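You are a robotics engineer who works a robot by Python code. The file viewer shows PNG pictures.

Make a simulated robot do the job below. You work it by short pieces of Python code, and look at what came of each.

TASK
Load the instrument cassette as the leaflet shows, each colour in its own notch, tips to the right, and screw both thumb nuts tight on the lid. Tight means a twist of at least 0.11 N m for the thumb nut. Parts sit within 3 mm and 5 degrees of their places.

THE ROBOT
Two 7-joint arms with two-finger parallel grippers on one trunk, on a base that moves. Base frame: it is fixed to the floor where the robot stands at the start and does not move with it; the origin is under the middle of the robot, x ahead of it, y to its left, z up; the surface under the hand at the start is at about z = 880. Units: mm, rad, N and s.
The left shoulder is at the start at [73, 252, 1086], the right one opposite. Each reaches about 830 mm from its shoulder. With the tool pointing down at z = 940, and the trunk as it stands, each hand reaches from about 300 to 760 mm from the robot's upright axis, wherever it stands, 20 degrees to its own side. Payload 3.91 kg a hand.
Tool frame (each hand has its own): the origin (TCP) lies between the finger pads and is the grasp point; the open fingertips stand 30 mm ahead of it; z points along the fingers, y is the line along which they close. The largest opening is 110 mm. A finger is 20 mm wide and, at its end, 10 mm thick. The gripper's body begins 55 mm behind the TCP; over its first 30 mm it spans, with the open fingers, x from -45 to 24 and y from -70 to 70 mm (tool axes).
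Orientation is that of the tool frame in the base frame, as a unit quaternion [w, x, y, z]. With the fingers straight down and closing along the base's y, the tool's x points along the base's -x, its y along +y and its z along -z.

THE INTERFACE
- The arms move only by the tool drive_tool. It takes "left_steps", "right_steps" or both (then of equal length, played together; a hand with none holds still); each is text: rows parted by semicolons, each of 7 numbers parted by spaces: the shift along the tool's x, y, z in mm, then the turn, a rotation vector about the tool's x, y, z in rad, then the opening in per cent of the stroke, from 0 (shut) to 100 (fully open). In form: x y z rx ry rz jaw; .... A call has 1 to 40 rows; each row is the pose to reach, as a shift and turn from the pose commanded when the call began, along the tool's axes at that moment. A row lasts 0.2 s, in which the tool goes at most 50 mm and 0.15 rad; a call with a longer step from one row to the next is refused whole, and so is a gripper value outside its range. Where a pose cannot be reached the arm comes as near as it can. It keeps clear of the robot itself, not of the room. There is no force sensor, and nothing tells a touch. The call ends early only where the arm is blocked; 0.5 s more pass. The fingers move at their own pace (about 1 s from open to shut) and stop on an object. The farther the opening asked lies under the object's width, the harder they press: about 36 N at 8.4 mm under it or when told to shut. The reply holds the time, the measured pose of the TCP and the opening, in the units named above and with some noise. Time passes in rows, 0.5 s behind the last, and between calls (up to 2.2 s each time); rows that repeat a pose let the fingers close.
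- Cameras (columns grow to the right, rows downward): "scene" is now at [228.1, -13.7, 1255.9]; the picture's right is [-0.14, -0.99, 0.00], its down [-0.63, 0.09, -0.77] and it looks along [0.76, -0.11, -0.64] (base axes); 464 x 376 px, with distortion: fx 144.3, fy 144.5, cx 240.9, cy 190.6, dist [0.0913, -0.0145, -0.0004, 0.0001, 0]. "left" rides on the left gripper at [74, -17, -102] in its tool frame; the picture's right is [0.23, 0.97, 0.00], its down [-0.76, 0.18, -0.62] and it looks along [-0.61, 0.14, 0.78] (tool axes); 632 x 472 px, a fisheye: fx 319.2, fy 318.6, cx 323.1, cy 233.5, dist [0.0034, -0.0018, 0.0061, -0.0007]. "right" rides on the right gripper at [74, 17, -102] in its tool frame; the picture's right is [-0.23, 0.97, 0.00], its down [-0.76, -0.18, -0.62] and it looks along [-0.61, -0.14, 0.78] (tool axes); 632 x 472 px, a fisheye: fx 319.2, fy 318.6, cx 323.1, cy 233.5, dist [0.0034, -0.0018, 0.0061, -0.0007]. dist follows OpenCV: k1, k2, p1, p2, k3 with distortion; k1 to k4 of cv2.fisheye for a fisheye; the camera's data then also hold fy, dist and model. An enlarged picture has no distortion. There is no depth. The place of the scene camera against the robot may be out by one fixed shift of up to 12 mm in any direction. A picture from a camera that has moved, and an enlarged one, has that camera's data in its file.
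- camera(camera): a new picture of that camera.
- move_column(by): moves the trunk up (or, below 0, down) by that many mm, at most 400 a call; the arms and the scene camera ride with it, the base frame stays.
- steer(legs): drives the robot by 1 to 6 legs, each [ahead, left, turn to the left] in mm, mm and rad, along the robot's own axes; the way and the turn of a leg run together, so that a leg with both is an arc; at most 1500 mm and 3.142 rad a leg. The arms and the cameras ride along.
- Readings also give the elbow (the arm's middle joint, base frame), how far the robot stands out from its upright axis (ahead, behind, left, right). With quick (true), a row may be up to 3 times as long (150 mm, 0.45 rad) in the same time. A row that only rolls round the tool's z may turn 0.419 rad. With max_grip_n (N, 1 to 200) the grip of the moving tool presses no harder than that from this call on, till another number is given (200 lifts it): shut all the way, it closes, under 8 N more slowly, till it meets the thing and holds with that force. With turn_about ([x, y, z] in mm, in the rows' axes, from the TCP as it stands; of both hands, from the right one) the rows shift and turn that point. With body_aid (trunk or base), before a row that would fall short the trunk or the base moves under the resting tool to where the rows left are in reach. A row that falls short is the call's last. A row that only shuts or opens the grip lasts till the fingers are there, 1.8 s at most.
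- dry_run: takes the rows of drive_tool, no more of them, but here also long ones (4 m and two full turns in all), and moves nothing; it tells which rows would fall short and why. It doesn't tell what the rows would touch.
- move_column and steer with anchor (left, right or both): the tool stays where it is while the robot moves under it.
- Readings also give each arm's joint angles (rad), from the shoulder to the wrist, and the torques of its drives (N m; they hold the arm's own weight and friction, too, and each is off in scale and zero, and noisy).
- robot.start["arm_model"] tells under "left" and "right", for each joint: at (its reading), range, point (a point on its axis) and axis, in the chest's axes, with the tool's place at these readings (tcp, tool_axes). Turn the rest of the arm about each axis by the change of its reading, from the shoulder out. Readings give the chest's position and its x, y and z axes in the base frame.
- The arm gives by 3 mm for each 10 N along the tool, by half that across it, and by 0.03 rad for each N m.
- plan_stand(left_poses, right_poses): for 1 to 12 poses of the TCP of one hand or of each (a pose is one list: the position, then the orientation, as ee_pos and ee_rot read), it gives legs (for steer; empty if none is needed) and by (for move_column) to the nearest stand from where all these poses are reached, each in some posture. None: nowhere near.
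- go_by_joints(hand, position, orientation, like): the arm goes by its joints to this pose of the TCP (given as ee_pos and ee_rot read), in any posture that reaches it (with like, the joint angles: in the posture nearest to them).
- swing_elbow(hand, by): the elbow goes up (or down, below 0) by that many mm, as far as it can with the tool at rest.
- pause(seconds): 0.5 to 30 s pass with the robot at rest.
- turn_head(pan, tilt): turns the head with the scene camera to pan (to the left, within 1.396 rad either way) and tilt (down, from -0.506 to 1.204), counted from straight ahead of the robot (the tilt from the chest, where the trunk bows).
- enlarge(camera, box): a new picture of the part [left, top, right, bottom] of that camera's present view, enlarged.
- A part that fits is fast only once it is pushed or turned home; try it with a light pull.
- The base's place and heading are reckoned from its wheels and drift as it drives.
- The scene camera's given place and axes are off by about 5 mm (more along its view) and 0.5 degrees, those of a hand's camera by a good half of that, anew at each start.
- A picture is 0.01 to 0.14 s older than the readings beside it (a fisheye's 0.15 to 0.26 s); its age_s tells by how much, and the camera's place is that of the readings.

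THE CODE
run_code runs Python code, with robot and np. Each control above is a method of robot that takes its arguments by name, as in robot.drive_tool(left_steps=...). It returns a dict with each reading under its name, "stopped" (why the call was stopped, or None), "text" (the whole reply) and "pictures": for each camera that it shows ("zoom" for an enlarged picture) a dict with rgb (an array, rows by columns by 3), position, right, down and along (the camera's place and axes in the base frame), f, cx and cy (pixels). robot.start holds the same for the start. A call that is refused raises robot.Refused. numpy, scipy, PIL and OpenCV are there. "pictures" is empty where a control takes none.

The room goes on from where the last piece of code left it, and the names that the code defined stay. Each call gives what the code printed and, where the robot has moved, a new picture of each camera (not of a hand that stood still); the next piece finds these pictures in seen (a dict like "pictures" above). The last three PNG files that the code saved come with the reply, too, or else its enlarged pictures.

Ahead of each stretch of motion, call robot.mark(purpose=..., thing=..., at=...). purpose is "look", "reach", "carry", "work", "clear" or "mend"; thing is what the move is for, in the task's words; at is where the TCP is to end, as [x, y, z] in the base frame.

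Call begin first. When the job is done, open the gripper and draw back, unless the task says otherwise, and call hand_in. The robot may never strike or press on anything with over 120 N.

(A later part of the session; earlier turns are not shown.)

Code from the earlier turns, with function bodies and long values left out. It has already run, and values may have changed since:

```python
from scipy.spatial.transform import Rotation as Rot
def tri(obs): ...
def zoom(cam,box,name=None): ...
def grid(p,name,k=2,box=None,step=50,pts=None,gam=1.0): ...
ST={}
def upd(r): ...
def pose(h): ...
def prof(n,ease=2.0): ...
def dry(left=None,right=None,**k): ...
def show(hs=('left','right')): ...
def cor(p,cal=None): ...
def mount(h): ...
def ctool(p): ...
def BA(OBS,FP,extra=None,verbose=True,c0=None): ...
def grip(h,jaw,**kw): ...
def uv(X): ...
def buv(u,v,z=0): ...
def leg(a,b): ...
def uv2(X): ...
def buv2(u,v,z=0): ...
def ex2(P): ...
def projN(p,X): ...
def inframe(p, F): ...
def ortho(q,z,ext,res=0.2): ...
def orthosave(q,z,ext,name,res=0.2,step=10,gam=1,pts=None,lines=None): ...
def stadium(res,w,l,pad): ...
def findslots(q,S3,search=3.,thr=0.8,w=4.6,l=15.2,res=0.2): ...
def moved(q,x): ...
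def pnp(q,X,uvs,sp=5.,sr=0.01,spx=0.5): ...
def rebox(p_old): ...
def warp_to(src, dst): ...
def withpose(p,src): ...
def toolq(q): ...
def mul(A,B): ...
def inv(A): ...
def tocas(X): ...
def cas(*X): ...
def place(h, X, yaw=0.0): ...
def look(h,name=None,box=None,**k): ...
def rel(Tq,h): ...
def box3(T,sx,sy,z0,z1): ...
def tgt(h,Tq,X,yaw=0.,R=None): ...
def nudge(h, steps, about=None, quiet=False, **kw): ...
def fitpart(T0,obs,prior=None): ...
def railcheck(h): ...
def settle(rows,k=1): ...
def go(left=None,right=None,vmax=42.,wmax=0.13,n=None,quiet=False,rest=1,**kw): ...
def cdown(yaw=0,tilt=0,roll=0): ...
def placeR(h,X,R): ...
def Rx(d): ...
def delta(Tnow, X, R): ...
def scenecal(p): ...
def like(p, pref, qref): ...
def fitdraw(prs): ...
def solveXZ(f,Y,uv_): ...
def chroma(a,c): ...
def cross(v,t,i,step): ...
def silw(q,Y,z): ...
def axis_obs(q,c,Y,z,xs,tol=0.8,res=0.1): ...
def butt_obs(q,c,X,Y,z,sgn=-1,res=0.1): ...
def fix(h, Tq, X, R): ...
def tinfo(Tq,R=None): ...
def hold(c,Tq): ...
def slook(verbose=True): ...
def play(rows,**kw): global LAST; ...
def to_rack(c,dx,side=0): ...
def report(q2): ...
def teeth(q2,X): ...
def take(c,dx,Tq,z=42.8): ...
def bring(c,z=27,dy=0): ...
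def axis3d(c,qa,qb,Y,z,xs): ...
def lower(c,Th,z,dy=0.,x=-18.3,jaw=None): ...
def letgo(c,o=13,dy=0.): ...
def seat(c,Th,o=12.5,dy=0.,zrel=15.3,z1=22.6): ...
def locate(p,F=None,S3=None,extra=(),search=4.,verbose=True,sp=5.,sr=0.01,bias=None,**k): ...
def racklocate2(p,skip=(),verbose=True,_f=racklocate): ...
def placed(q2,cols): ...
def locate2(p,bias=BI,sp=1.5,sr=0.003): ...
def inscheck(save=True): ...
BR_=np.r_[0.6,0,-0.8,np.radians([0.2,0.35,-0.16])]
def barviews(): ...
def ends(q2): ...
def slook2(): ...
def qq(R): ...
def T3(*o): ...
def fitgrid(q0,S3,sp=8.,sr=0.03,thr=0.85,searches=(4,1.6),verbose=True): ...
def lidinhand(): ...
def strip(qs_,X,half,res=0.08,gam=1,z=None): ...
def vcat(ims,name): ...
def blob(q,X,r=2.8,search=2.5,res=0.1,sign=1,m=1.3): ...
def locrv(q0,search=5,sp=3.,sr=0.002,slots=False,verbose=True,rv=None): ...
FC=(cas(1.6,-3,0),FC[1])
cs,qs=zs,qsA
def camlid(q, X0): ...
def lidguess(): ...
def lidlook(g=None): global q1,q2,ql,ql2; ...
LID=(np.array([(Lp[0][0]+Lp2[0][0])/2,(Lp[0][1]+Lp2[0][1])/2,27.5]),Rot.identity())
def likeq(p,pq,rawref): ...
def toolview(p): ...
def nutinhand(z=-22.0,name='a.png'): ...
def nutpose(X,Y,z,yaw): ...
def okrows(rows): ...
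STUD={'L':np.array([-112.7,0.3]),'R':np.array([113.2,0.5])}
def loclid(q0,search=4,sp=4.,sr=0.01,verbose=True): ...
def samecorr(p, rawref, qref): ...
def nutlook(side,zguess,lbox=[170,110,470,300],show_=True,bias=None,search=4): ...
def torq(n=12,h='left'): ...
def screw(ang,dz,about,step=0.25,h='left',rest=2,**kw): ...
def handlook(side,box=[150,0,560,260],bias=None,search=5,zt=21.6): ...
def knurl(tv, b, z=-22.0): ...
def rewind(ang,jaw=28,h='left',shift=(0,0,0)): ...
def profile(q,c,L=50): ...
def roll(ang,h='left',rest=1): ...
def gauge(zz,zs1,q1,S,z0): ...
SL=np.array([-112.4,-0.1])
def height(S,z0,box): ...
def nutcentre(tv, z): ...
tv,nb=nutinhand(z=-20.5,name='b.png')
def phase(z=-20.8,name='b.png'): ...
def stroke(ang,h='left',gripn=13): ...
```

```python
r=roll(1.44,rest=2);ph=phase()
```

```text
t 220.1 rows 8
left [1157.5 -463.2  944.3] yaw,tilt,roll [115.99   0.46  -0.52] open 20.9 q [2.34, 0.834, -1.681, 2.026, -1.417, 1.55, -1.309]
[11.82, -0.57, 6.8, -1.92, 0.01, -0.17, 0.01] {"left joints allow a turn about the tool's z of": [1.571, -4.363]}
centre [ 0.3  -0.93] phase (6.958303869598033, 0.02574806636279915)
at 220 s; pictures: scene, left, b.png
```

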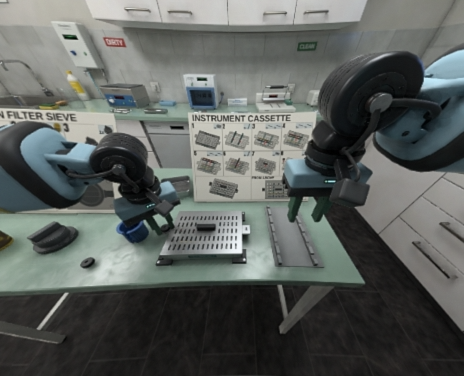

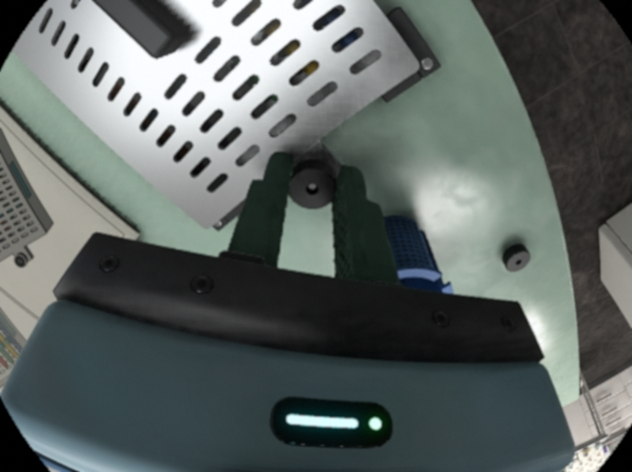

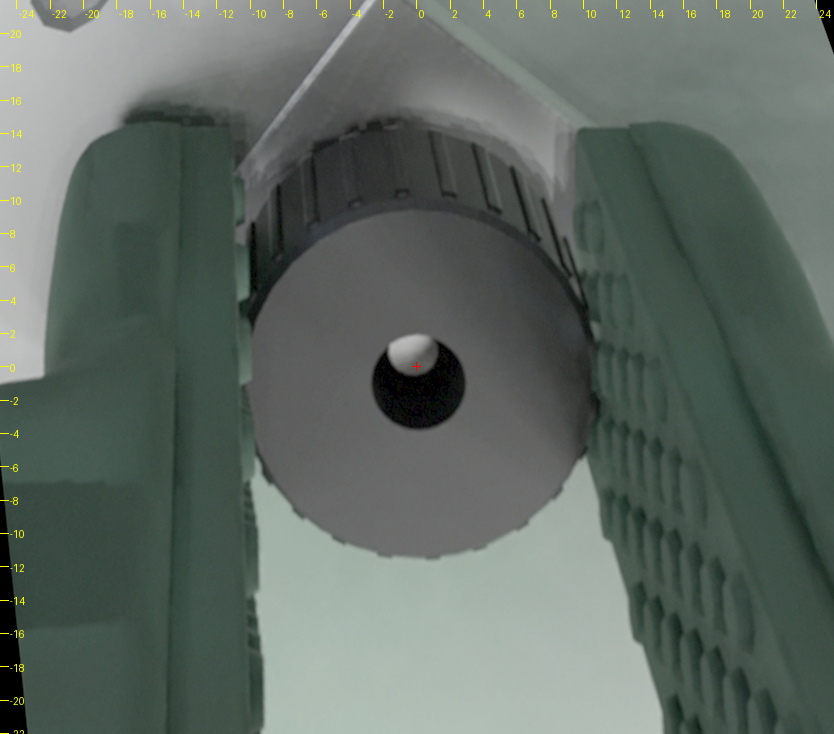

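```python
r=play({'left':np.array([[0,0,0,0,0,0,0],[0,0,0,0,0,0.1,0],[0,0,0,0,0,0.1,0]],float)},max_grip_n=26);show(['left']);print(ST['left_joint torques']);ph=phase(name='a.png')
r=play({'left':np.array([[0,0,0,0,0,0.1,0]],float)});show(['left']);print(ST['left_joint torques']);robot.camera(camera='left');ph=phase(name='b.png')
```

```text
left [1157.2 -462.9  944.5] yaw,tilt,roll [110.11   0.23  -0.54] open 20.9 q [2.332, 0.838, -1.67, 2.025, -1.417, 1.553, -1.412]
[11.75, -0.83, 6.97, -1.82, 0.07, -0.11, -0.19]
centre [ 0.3  -0.98] phase (-4.363590150613319, 0.03446635939389478)
left [1157.2 -463.3  944.6] yaw,tilt,roll [104.13   0.26  -0.52] open 21.1 q [2.327, 0.836, -1.662, 2.025, -1.421, 1.56, -1.511]
[11.52, -0.64, 6.63, -1.51, 0.15, -0.19, -0.14]
centre [ 0.3  -1.32] phase (0.18229758263517046, 0.032647427113642595)
at 225 s; pictures: scene, left, a.png, b.png
```

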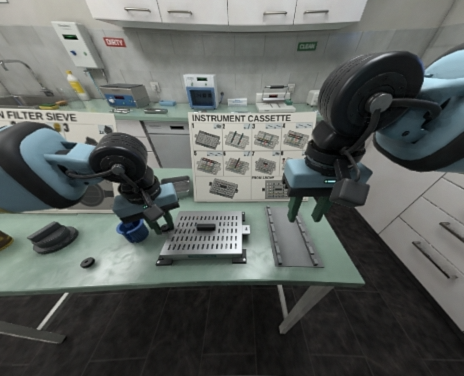

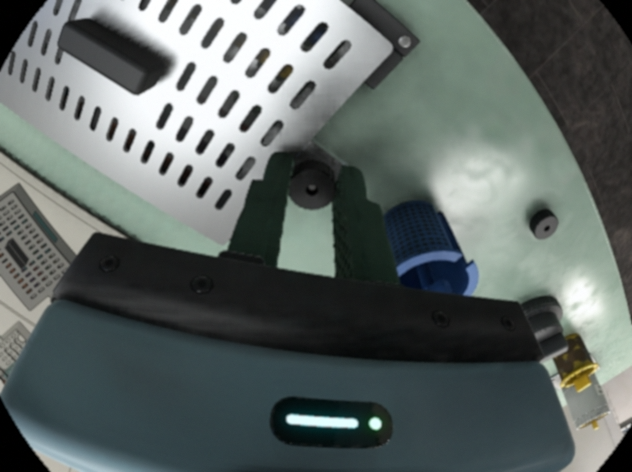

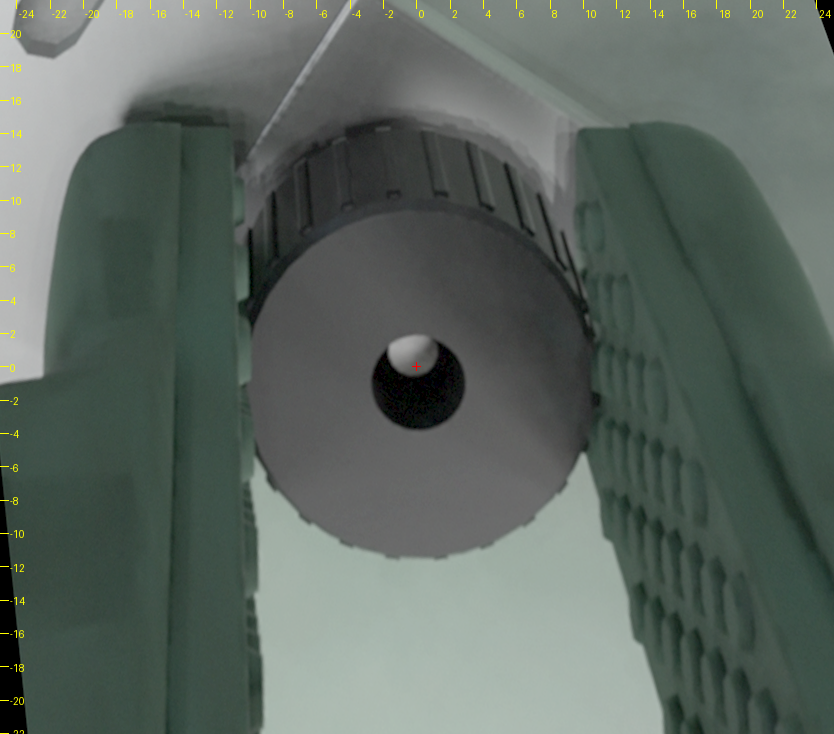

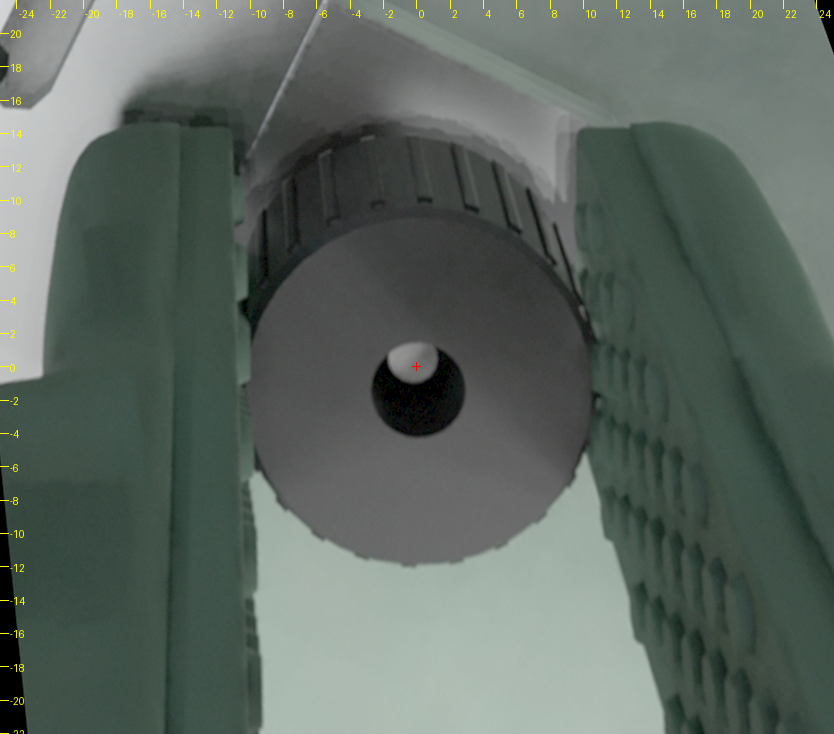

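```python
for i in range(4):
    r=robot.pause(seconds=0.5);upd(r);print(ST['time'],ST['left_joint torques'],ST['left_opening'])
ph=phase(name='b.png')
```

```text
227.8 [11.66, -1.25, 6.56, -1.7, 0.01, -0.18, -0.07] 21.1
228.4 [11.69, -1.14, 6.66, -1.81, 0.0, -0.19, -0.04] 21.1
229.0 [11.57, -1.0, 6.25, -1.78, 0.01, -0.21, -0.02] 21.1
229.6 [11.44, -1.31, 6.47, -1.55, 0.04, -0.19, -0.01] 21.1
centre [ 0.3  -1.28] phase (0.31900845056670785, 0.032257407428849416)
at 230 s; pictures: scene, b.png
```

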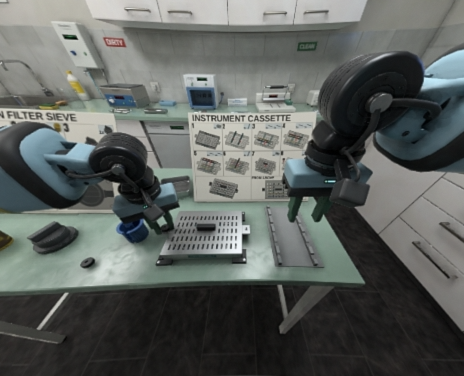

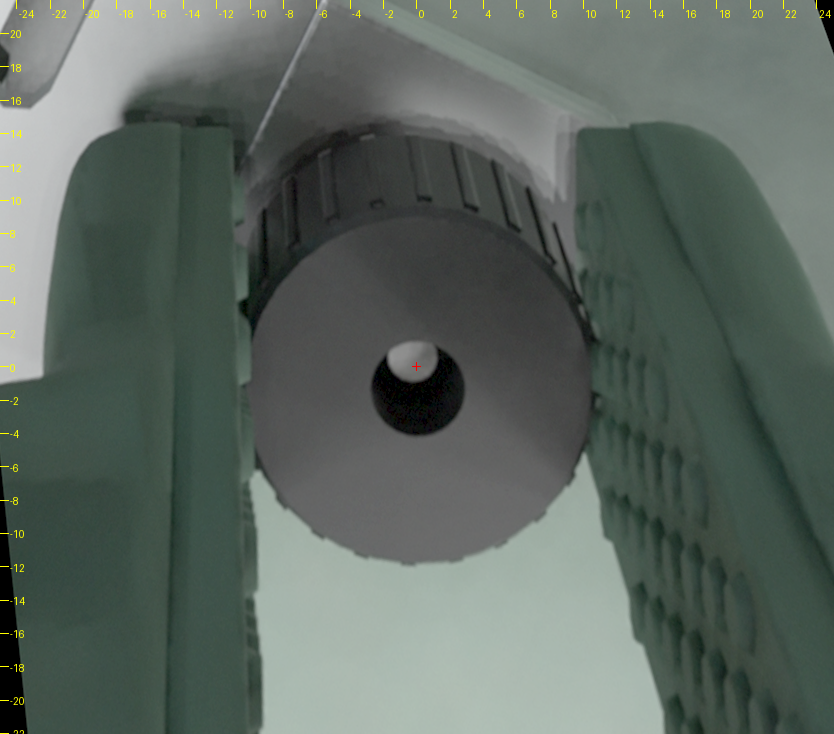

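```python
r=play({'left':np.array([[0,0,0,0,0,0,0],[0,0,0,0,0,0.13,0],[0,0,0,0,0,0.26,0]],float)},max_grip_n=36);show(['left']);print(ST['left_joint torques']);robot.camera(camera='left');ph=phase(name='b.png')
g=height(SL,13.0,[150,212,185,240])
```

```text
left [1155.8 -463.2  943.1] yaw,tilt,roll [89.52  0.65 -0.32] open 20.2 q [2.309, 0.838, -1.656, 2.026, -1.431, 1.562, -1.768]
[11.65, -1.66, 6.85, -1.35, 0.23, -0.61, -0.14]
centre [ 0.3  -1.48] phase (-3.192808969374354, 0.03456196068143538)
top (array([-111.94,    0.28,   13.85]), 0.9239738583564758)
at 234 s; pictures: scene, left, b.png, c.png
```

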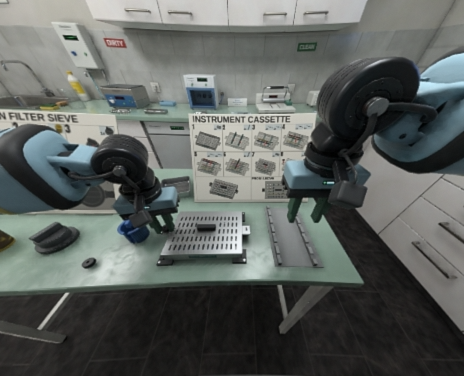

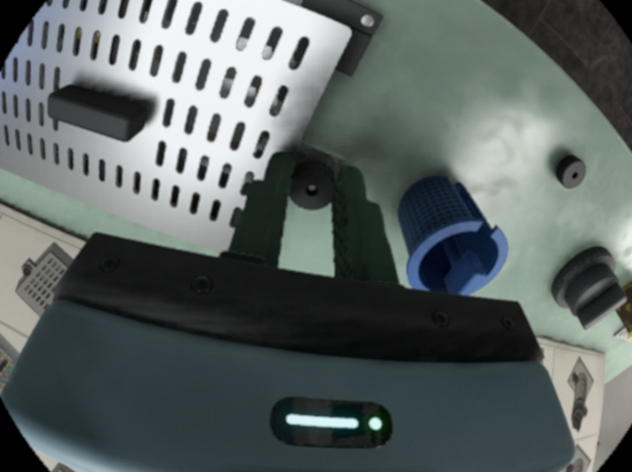

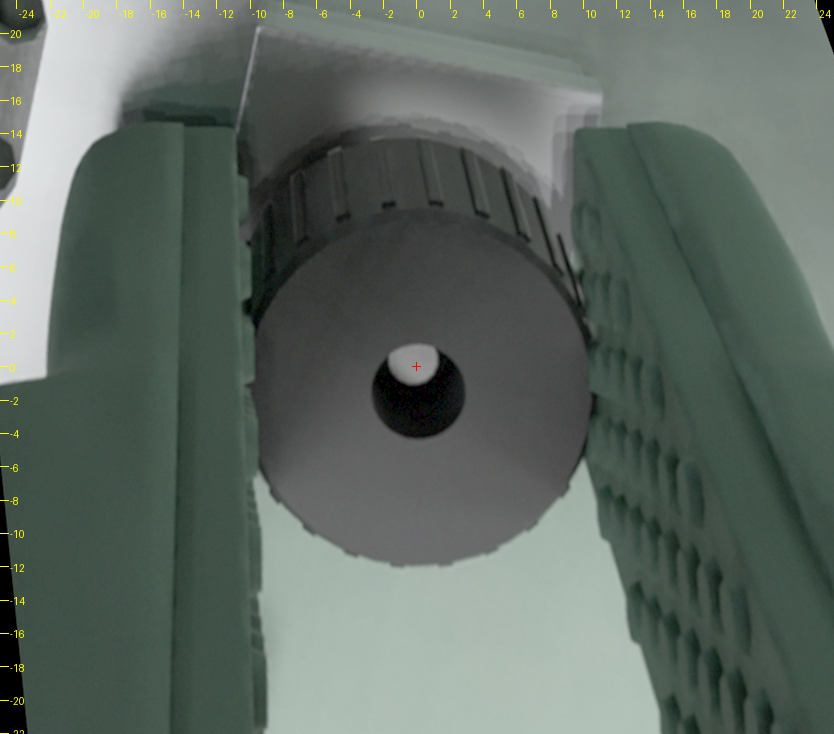

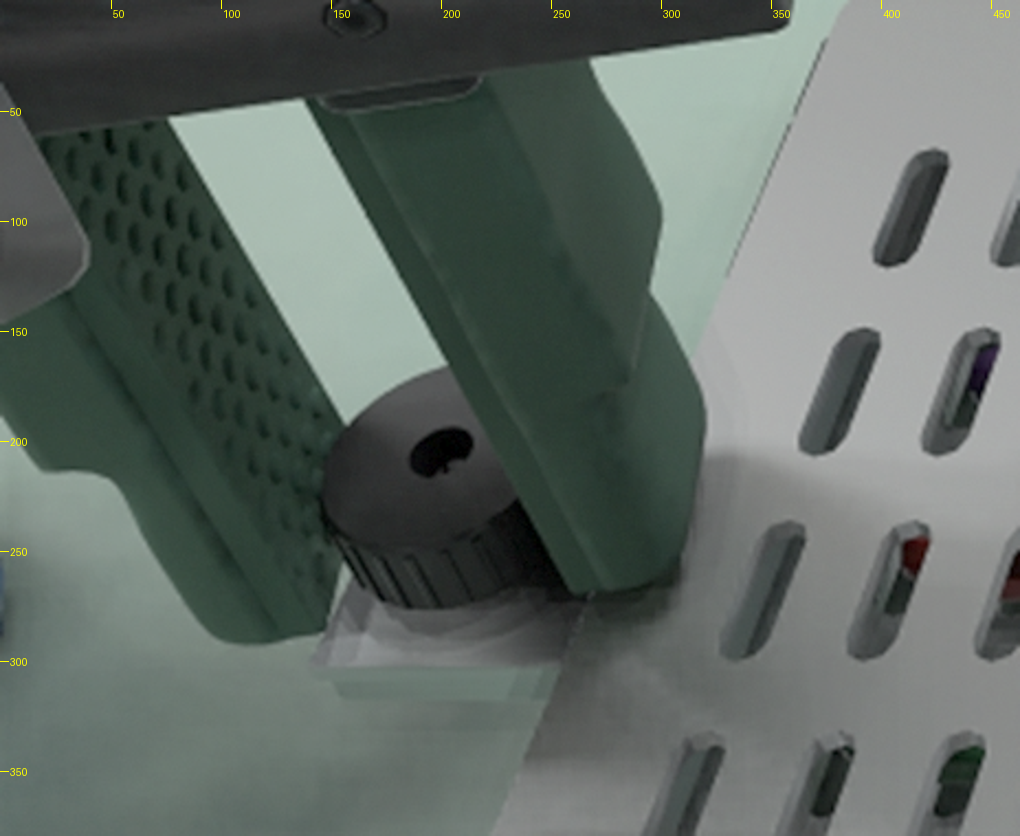

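```python
r=play({'left':np.array([[0,0,0,0,0,0.07,0],[0,0,0,0,0,0.14,0]],float)});show(['left']);print(ST['left_joint torques']);robot.camera(camera='left');ph=phase(name='b.png')
```

```text
left [1155.8 -462.9  943.2] yaw,tilt,roll [81.33  0.66 -0.11] open 19.8 q [2.3, 0.836, -1.646, 2.026, -1.438, 1.571, -1.908]
[11.43, -2.16, 6.69, -1.81, -0.03, -0.87, 0.04]
centre [ 0.3  -0.78] phase (4.8358809257909, 0.02894250134860856)
at 237 s; pictures: scene, left, b.png
```

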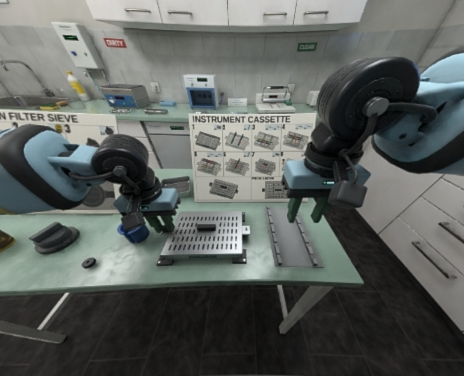

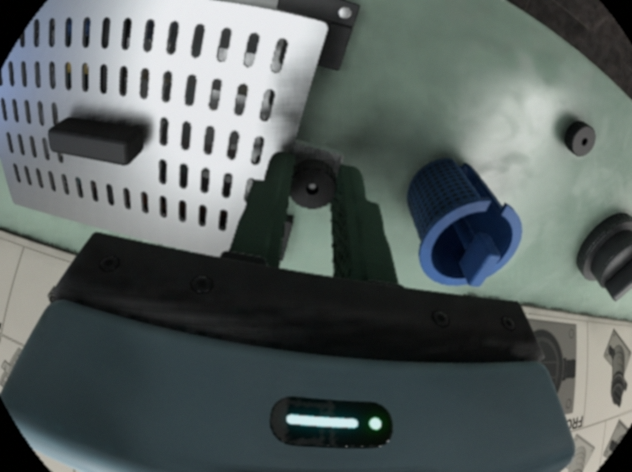

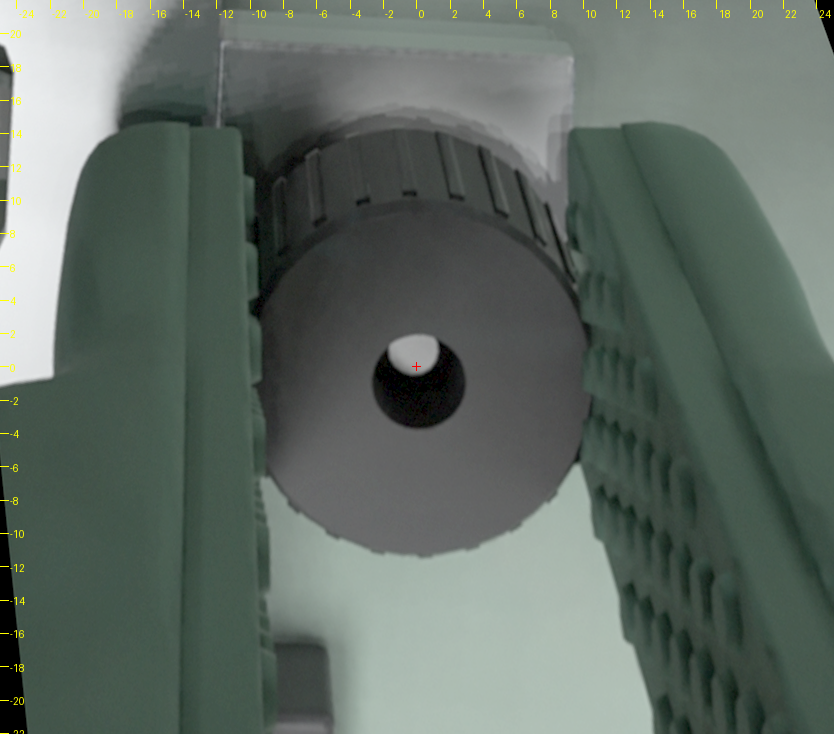

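```python
r=play({'left':np.array([[0,0,0,0,0,0.1,0],[0,0,0,0,0,0.2,0]],float)},max_grip_n=24);show(['left']);print(ST['left_joint torques']);robot.camera(camera='left');ph=phase(name='b.png')
```

```text
left [1157.1 -461.2  942.5] yaw,tilt,roll [70.21  0.53 -0.24] open 19.8 q [2.286, 0.84, -1.628, 2.023, -1.438, 1.58, -2.105]
[11.39, -2.0, 6.63, -1.06, 0.53, -0.57, -0.32]
centre [ 0.3  -0.62] phase (-1.1627418101956382, 0.031493937830443186)
at 241 s; pictures: scene, left, b.png
```

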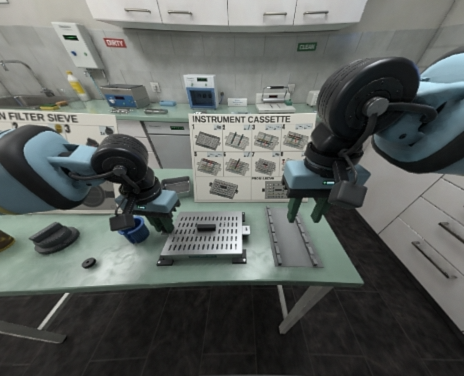

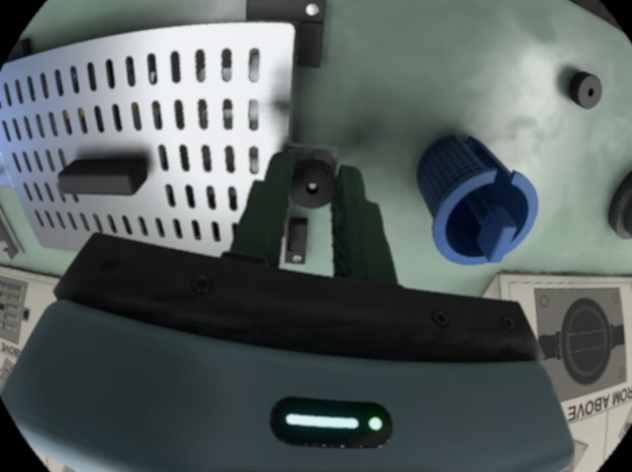

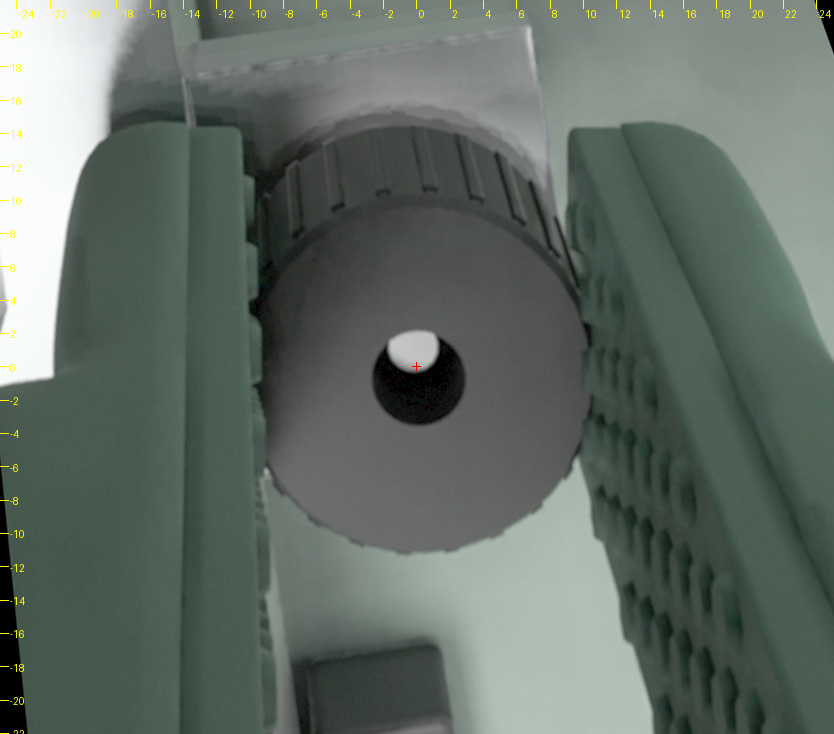

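```python
robot.mark(purpose='clear',thing='thumb nut',at=[float(v) for v in cas(-113,0,100)])
grip('left',30)
N1=np.array([-269.8,-70.4])
robot.mark(purpose='reach',thing='thumb nut',at=[float(v) for v in cas(N1[0],N1[1],33)])
p0,R0_=pose('left')
W=[(p0+[0,0,25],R0_,31,18),(cas(-150,-48,116),cdown(np.radians(20)),31),(cas(-235,-74,105),cdown(np.radians(68)),31),(cas(N1[0]-1,N1[1]-2.5,66),cdown(np.radians(95)),31,20)]
WR=[(cas(325,-100,168),cdown(0),38)]
dry(W,WR)
go(left=W,right=WR,rest=2,wmax=0.14)
print(tocas(pose('left')[0]))
zl=zoom('left',[262,85,382,205]);tv=toolview(zl)
orthosave(tv,-52.5,(-25,25,-25,25),'a.png',res=0.06,step=2,gam=0.55,pts=[(0,0)])
print(blob(tv,[0,0,-52.5],r=2.85,sign=-1,search=7))
```

```text
t 242.1
left [1157.3 -462.1  943.7] yaw,tilt,roll [70.05  0.92 -0.09] open 32.6 q [2.286, 0.84, -1.628, 2.03, -1.445, 1.576, -2.103]
20 rows: every row is in reach
t 246.7 rows 22
left [ 989.3 -498.7  946.3] yaw,tilt,roll [173.46  -0.02   0.34] open 34.0 q [2.417, 1.365, -1.717, 2.211, -1.426, 1.658, -0.634]
right [1567.1 -643.9 1046.6] yaw,tilt,roll [78.72 -0.07 -0.09] open 41.2 q [2.423, 0.988, -1.356, 2.255, -1.131, 1.817, -1.803]
[-270.91  -71.96   67.1 ]
(array([  0.9,  -1.9, -52.5]), array([282.58, 420.42]), 0.9756543040275574)
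at 247 s; pictures: scene, right, left, a.png
```

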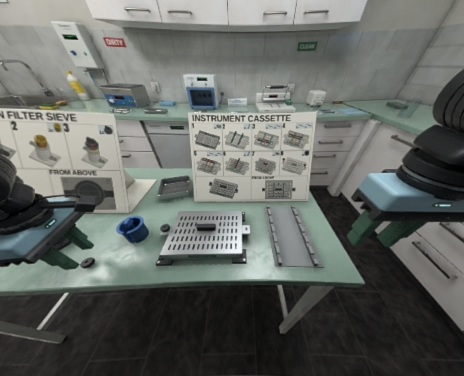

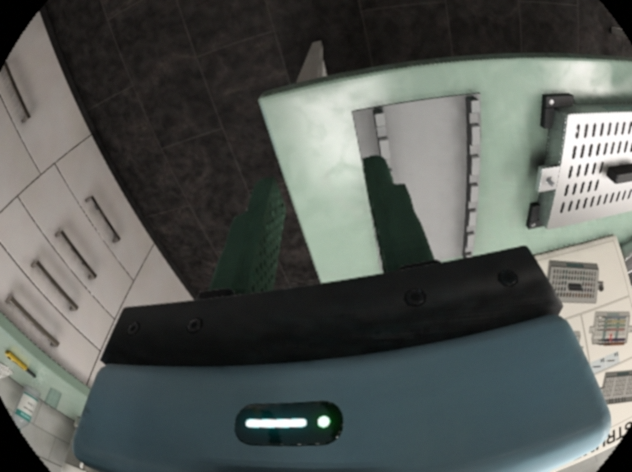

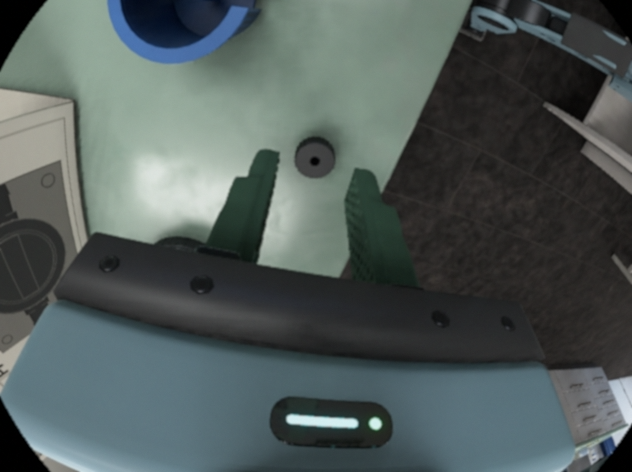

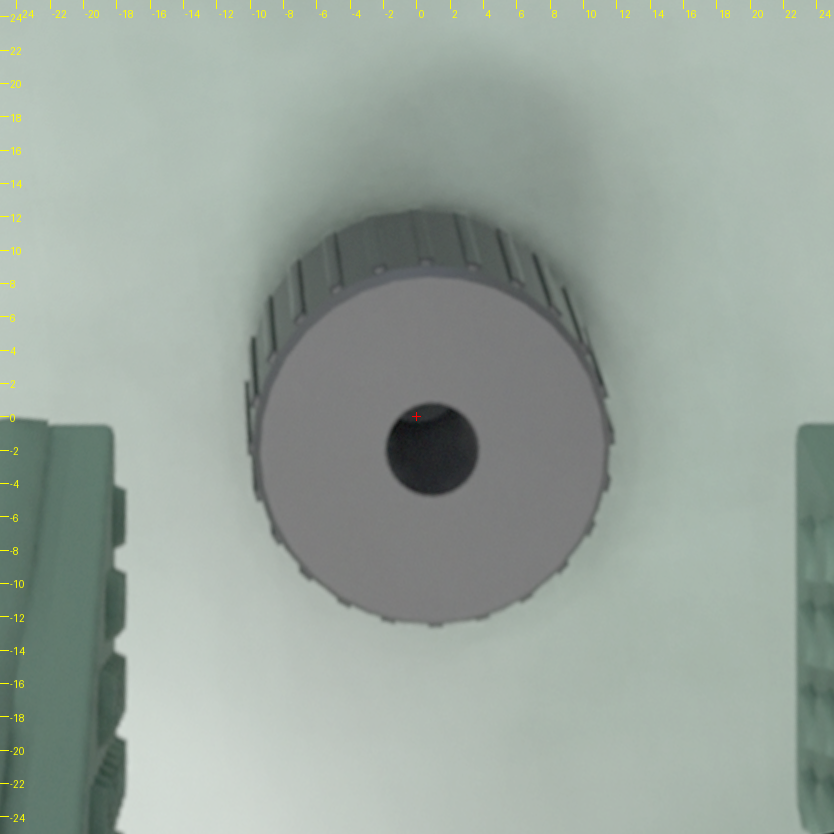

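```python
r=play({'left':np.array([[-2.0,0.6,11,0,0,0,31],[-2.8,0.8,24,0,0,0,30],[-2.8,0.8,33.5,0,0,0,28],[-2.8,0.8,33.5,0,0,0,28],[-2.8,0.8,33.5,0,0,0,28]],float)});show(['left']);print(tocas(pose('left')[0]))
def nutsize(tv,z):
    b=blob(tv,[0,0,z],r=2.85,sign=-1,search=4,res=0.05)[0]
    g=ortho(tv,z,(b[0]-1,b[0]+1,b[1]-13,b[1]+13),0.02).astype(np.float32).mean((1,2));ys=b[1]+13-np.arange(len(g))*0.02
    from scipy.ndimage import gaussian_filter1d as gf
    d=np.abs(gf(g,4,order=1));m1=(ys>b[1]+9.5)&(ys<b[1]+10.9);m2=(ys<b[1]-9.5)&(ys>b[1]-11.5)
    y1=ys[m1][d[m1].argmax()];y2=ys[m2][d[m2].argmax()];print('hole',b,'top face',y1,y2,y1-y2);return b
zl=zoom('left',[258,125,378,245]);tv=toolview(zl)
orthosave(tv,-21,(-25,25,-22,22),'a.png',res=0.06,step=2,gam=0.55,pts=[(0,0)]);b=nutsize(tv,-21)
```

```text
left [ 987.3 -499.3  911. ] yaw,tilt,roll [173.46  -0.02   0.34] open 30.8 q [2.349, 1.382, -1.777, 2.227, -1.513, 1.571, -0.646]
[-272.76  -72.94   31.8 ]
hole [  0.2    0.05 -21.  ] top face 10.59 -10.809999999999999 21.4
at 248 s; pictures: scene, left, a.png
```

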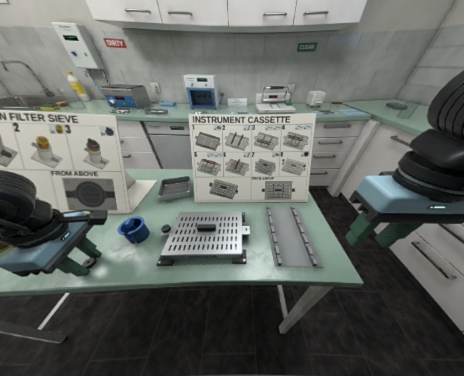

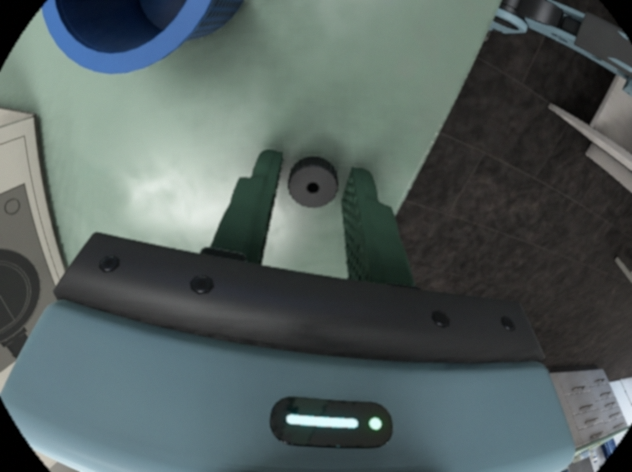

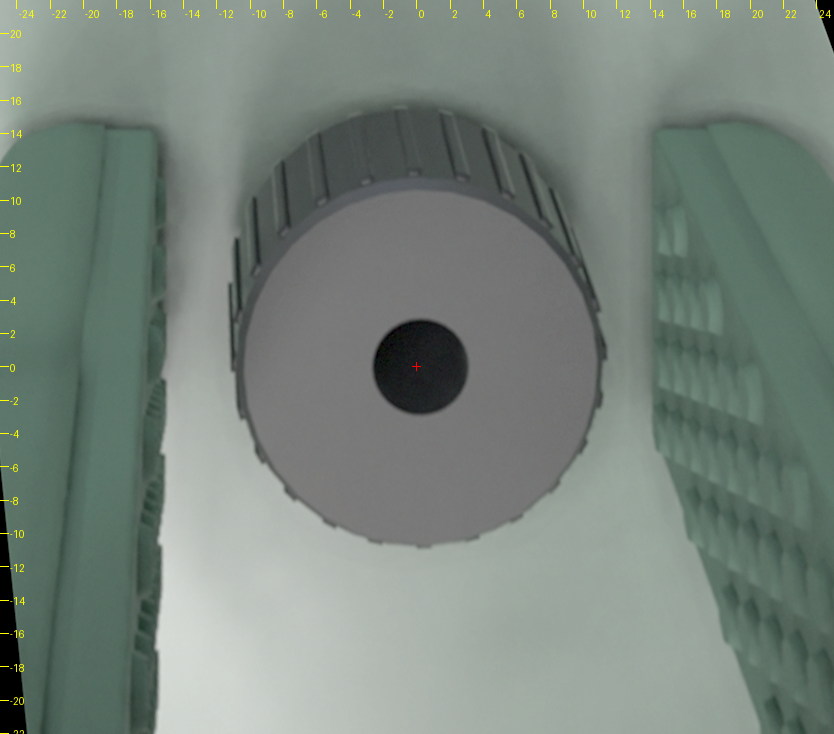

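```python
grip('left',0,max_grip_n=16)
zl=zoom('left',[258,125,378,245]);tv=toolview(zl);b=nutsize(tv,-20.3)
robot.mark(purpose='carry',thing='thumb nut',at=[float(v) for v in cas(113,0,66)])
p0,R0_=pose('left')
def nutpose(X,Y,z,yaw):
    R=cdown(np.radians(yaw));return cas(X,Y,z)-R.apply([b[1],b[0],0]),R
W=[(p0+[0,0,30],R0_,0,20),(cas(-240,-76,112),cdown(np.radians(108)),0),(cas(-130,-66,122),cdown(np.radians(145)),0),(cas(20,-35,120),cdown(np.radians(195)),0),(cas(102,-6,102),cdown(np.radians(232)),0),(*nutpose(112.5,-2,77,242),0,20)]
r=dry(W,None,wmax=0.14)
if 'every row is in reach' in r['text'] and 19<ST['left_opening']<22:
    r=go(left=W,rest=2,wmax=0.14);print(tocas(pose('left')[0]),{k:r[k] for k in r if 'allow' in k})
```

```text
t 248.6
left [ 987.3 -499.3  911.1] yaw,tilt,roll [173.46  -0.02   0.34] open 21.0 q [2.349, 1.382, -1.777, 2.227, -1.513, 1.571, -0.646]
hole [  0.1    0.45 -20.3 ] top face 10.889999999999999 -10.290000000000003 21.18
25 rows: every row is in reach
t 254.1 rows 27
left [1378.4 -505.3  955.9] yaw,tilt,roll [-39.26  -0.22   0.29] open 21.0 q [2.543, 0.14, -1.876, 1.656, -1.159, 1.316, 2.482]
[111.9   -2.01  76.7 ] {"left joints allow a turn about the tool's z of": [5.585, -0.873]}
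at 254 s; pictures: scene, left, 571_zoom.png
```

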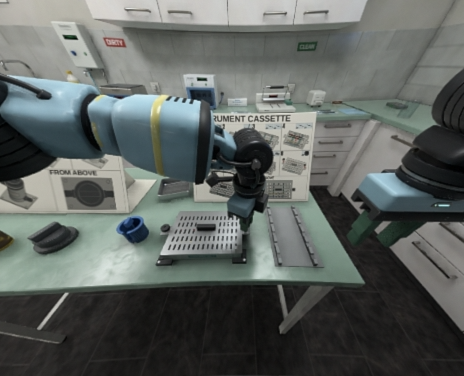

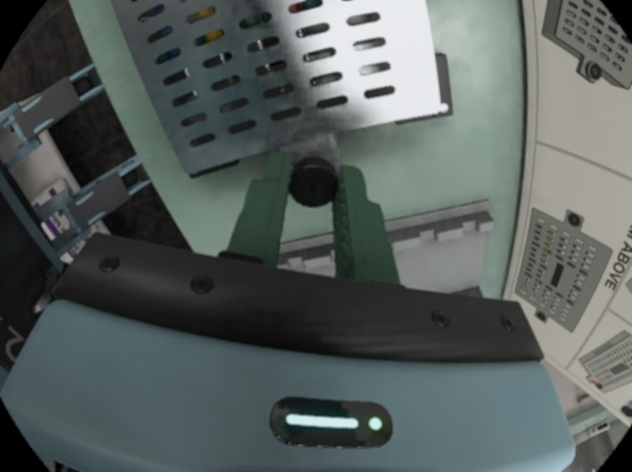

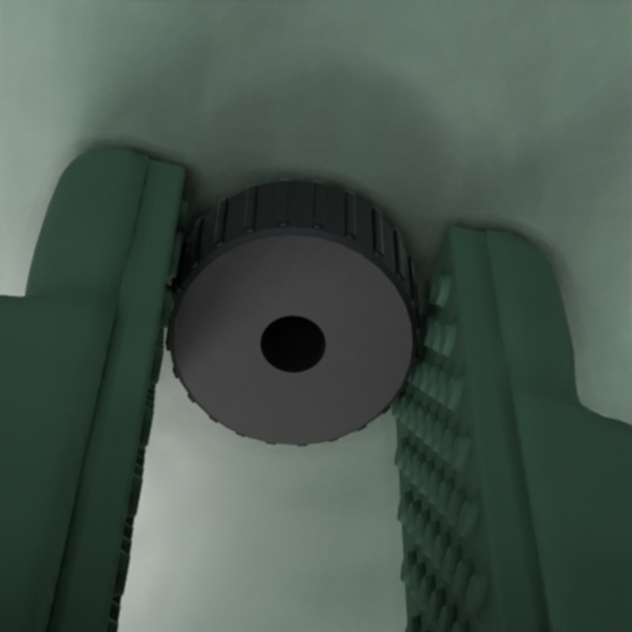

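```python
zs1=zoom('scene',[148,192,258,276]);q1=locrv(like(zs1,cs,qs),search=3);Lp,qlS=camlid(q1,LID)
LIDF=(np.r_[Lp[0][:2]-[0.22,0],27.5],Rot.from_euler('z',Lp[1].as_rotvec()[2]))
RVL=np.array([LIDF[1].inv().apply(P-LIDF[0]) for P in [[-106.1,-76.8,7.3],[106.1,-76.8,7.3],[106.2,76.3,7.3],[-106.2,76.3,7.3]]])
zr1=zoom('right',[505,85,632,240]);qR=loclid(moved(inframe(inframe(cor(zr1),FC),LIDF),BR_+np.array([-1,0,-1,0,0,0])),search=5)
zrz=zoom('right',[520,145,600,225]);qRz=samecorr(zrz,zr1,qR)
zl1=zoom('left',[130,0,470,260]);qL=loclid(moved(inframe(inframe(cor(zl1),FC),LIDF),np.array([1,3,-2,0,0,0])),search=5)
T=toolq(qL);print('tool',T[0],np.degrees(T[1].apply([0,0,1])[:2]))
grid(qRz,'a.png',1.6,gam=0.7,pts=[[113.2,0.5,0],[113.2,0.5,9.5]])
zz=zoom('scene',[225,205,270,242]);qSz=samecorr(zz,zs1,qlS);grid(qSz,'b.png',2.2,gam=0.7,pts=[[113.2,0.5,0],[113.2,0.5,9.5]])
grid(qL,'c.png',1.6,gam=0.7,pts=[[113.2,0.5,0],[113.2,0.5,9.5]])
```

```text
scene rivets 2 all 2 rms 0.02 [ 0.55 -0.18  0.9 ] [ 0.   -0.01  0.03]
scene n 58 rms 0.08 [ 2.44  0.37 -0.9 ] [0.07 0.15 0.38]
lid [ 0.34 -0.61 27.86] [-0.07 -0.15 -0.38] holes [-112.66    0.13   27.57] [113.33  -1.35  28.15]
right rivets 2 all 26 rms 0.24 [ 1.24 -1.32  0.38] [ 0.13 -0.13  0.02]
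left rivets 0 all 25 rms 0.66 [ 0.12 -0.52  2.26] [-0.2   0.52 -0.11]
tool [112.87   0.79  48.56] [-0.55  0.18]
at 254 s; pictures: a.png, b.png, c.png
```

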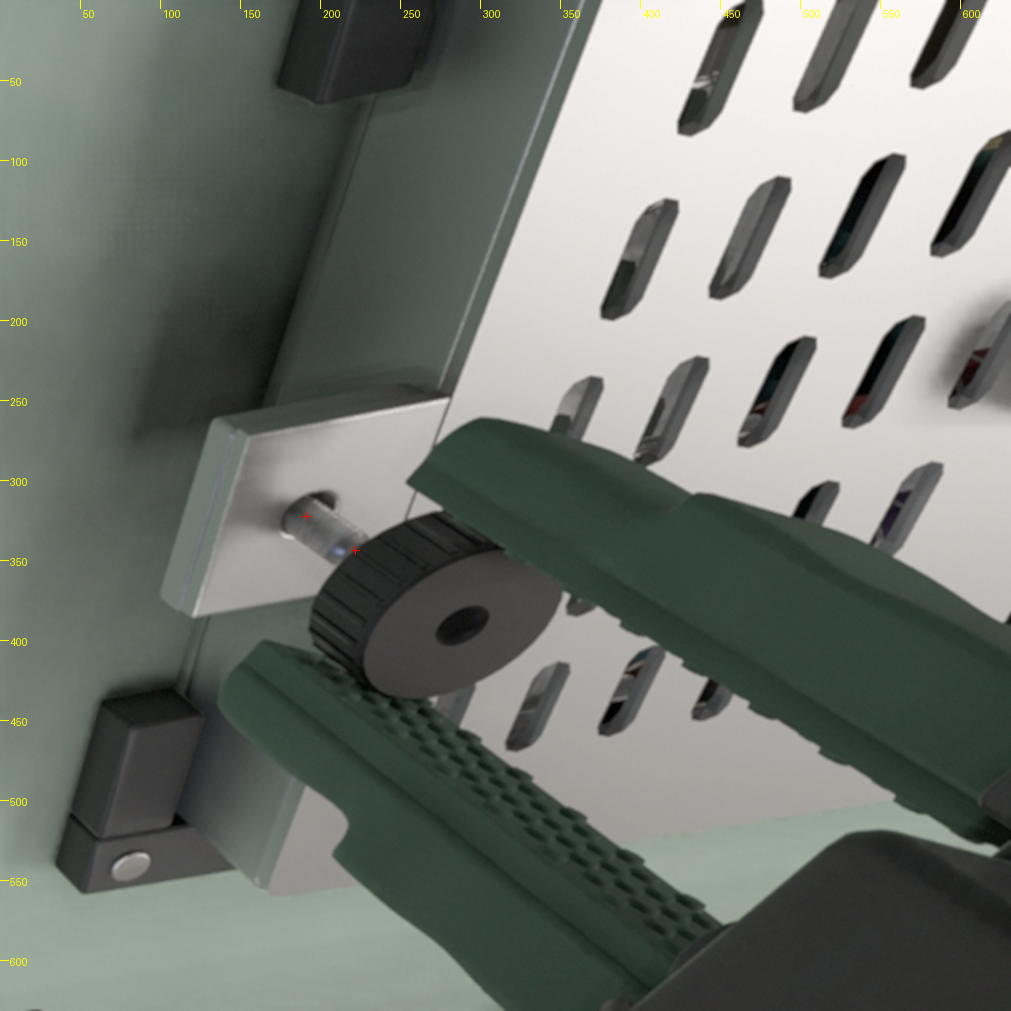

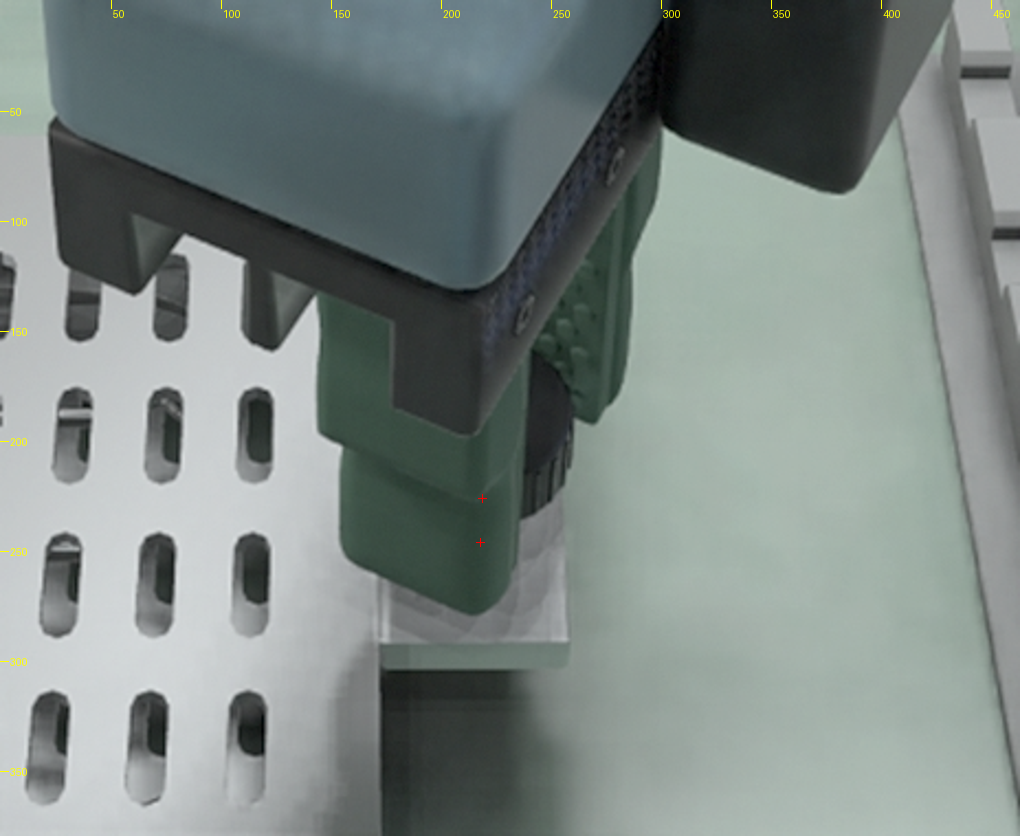

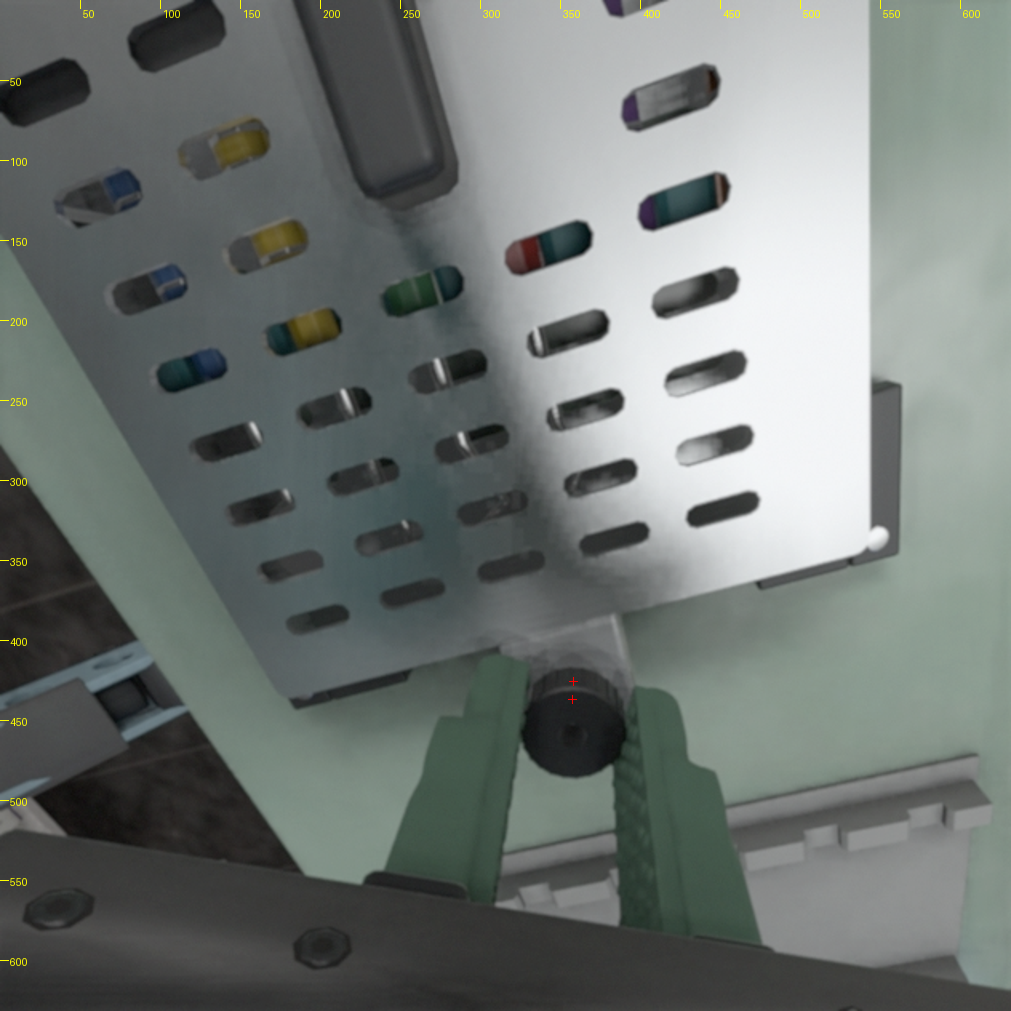

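```python
def nutlookR(zguess,name='a.png'):
    zr1=zoom('right',[505,85,632,240]);qR=loclid(moved(inframe(inframe(cor(zr1),FC),LIDF),BR_+np.array([0,-1,-0.6,0,0,0])),search=4)
    zrz=zoom('right',[530,150,590,210]);qRz=samecorr(zrz,zr1,qR)
    zl1=zoom('left',[130,0,470,260]);qL=loclid(moved(inframe(inframe(cor(zl1),FC),LIDF),np.array([1,3,-0.5,0,0,0])),search=4)
    zlz=zoom('left',[258,125,378,245]);qLz=samecorr(zlz,zl1,qL)
    X0=np.r_[STUD['R'],zguess]
    bl=blob(qLz,X0,r=2.85,sign=-1,search=5);br=blob(qRz,X0,r=2.85,sign=-1,search=5)
    P,res=tri([(qLz,*bl[1]),(qRz,*br[1])]);T=toolq(qL)
    print('nut top',P,res,'scores %.2f %.2f'%(bl[2],br[2]),'off',P[:2]-STUD['R']);print('tool',T[0],'z axis',np.degrees(T[1].apply([0,0,1])[:2]),'nut in tool',T[1].inv().apply(P-T[0]))
    vcat([strip([qLz,qRz],P,18,res=0.07,gam=0.6),strip([qRz],[113,0,0],14,res=0.05)],name)
    return P,T,qLz,qRz
P,T,qLz,qRz=nutlookR(28.3)
```

```text
right rivets 2 all 26 rms 0.23 [ 0.23 -0.39  0.04] [ 0.14 -0.14  0.02]
left rivets 0 all 25 rms 0.66 [ 0.13 -0.5   0.76] [-0.21  0.52 -0.11]
nut top [110.05   2.52  25.46] [0.6 0.6] scores 0.39 0.96 off [-3.15  2.02]
tool [112.88   0.79  48.55] z axis [-0.55  0.17] nut in tool [ 3.07  0.25 23.12]
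at 254 s; pictures: a.png
```

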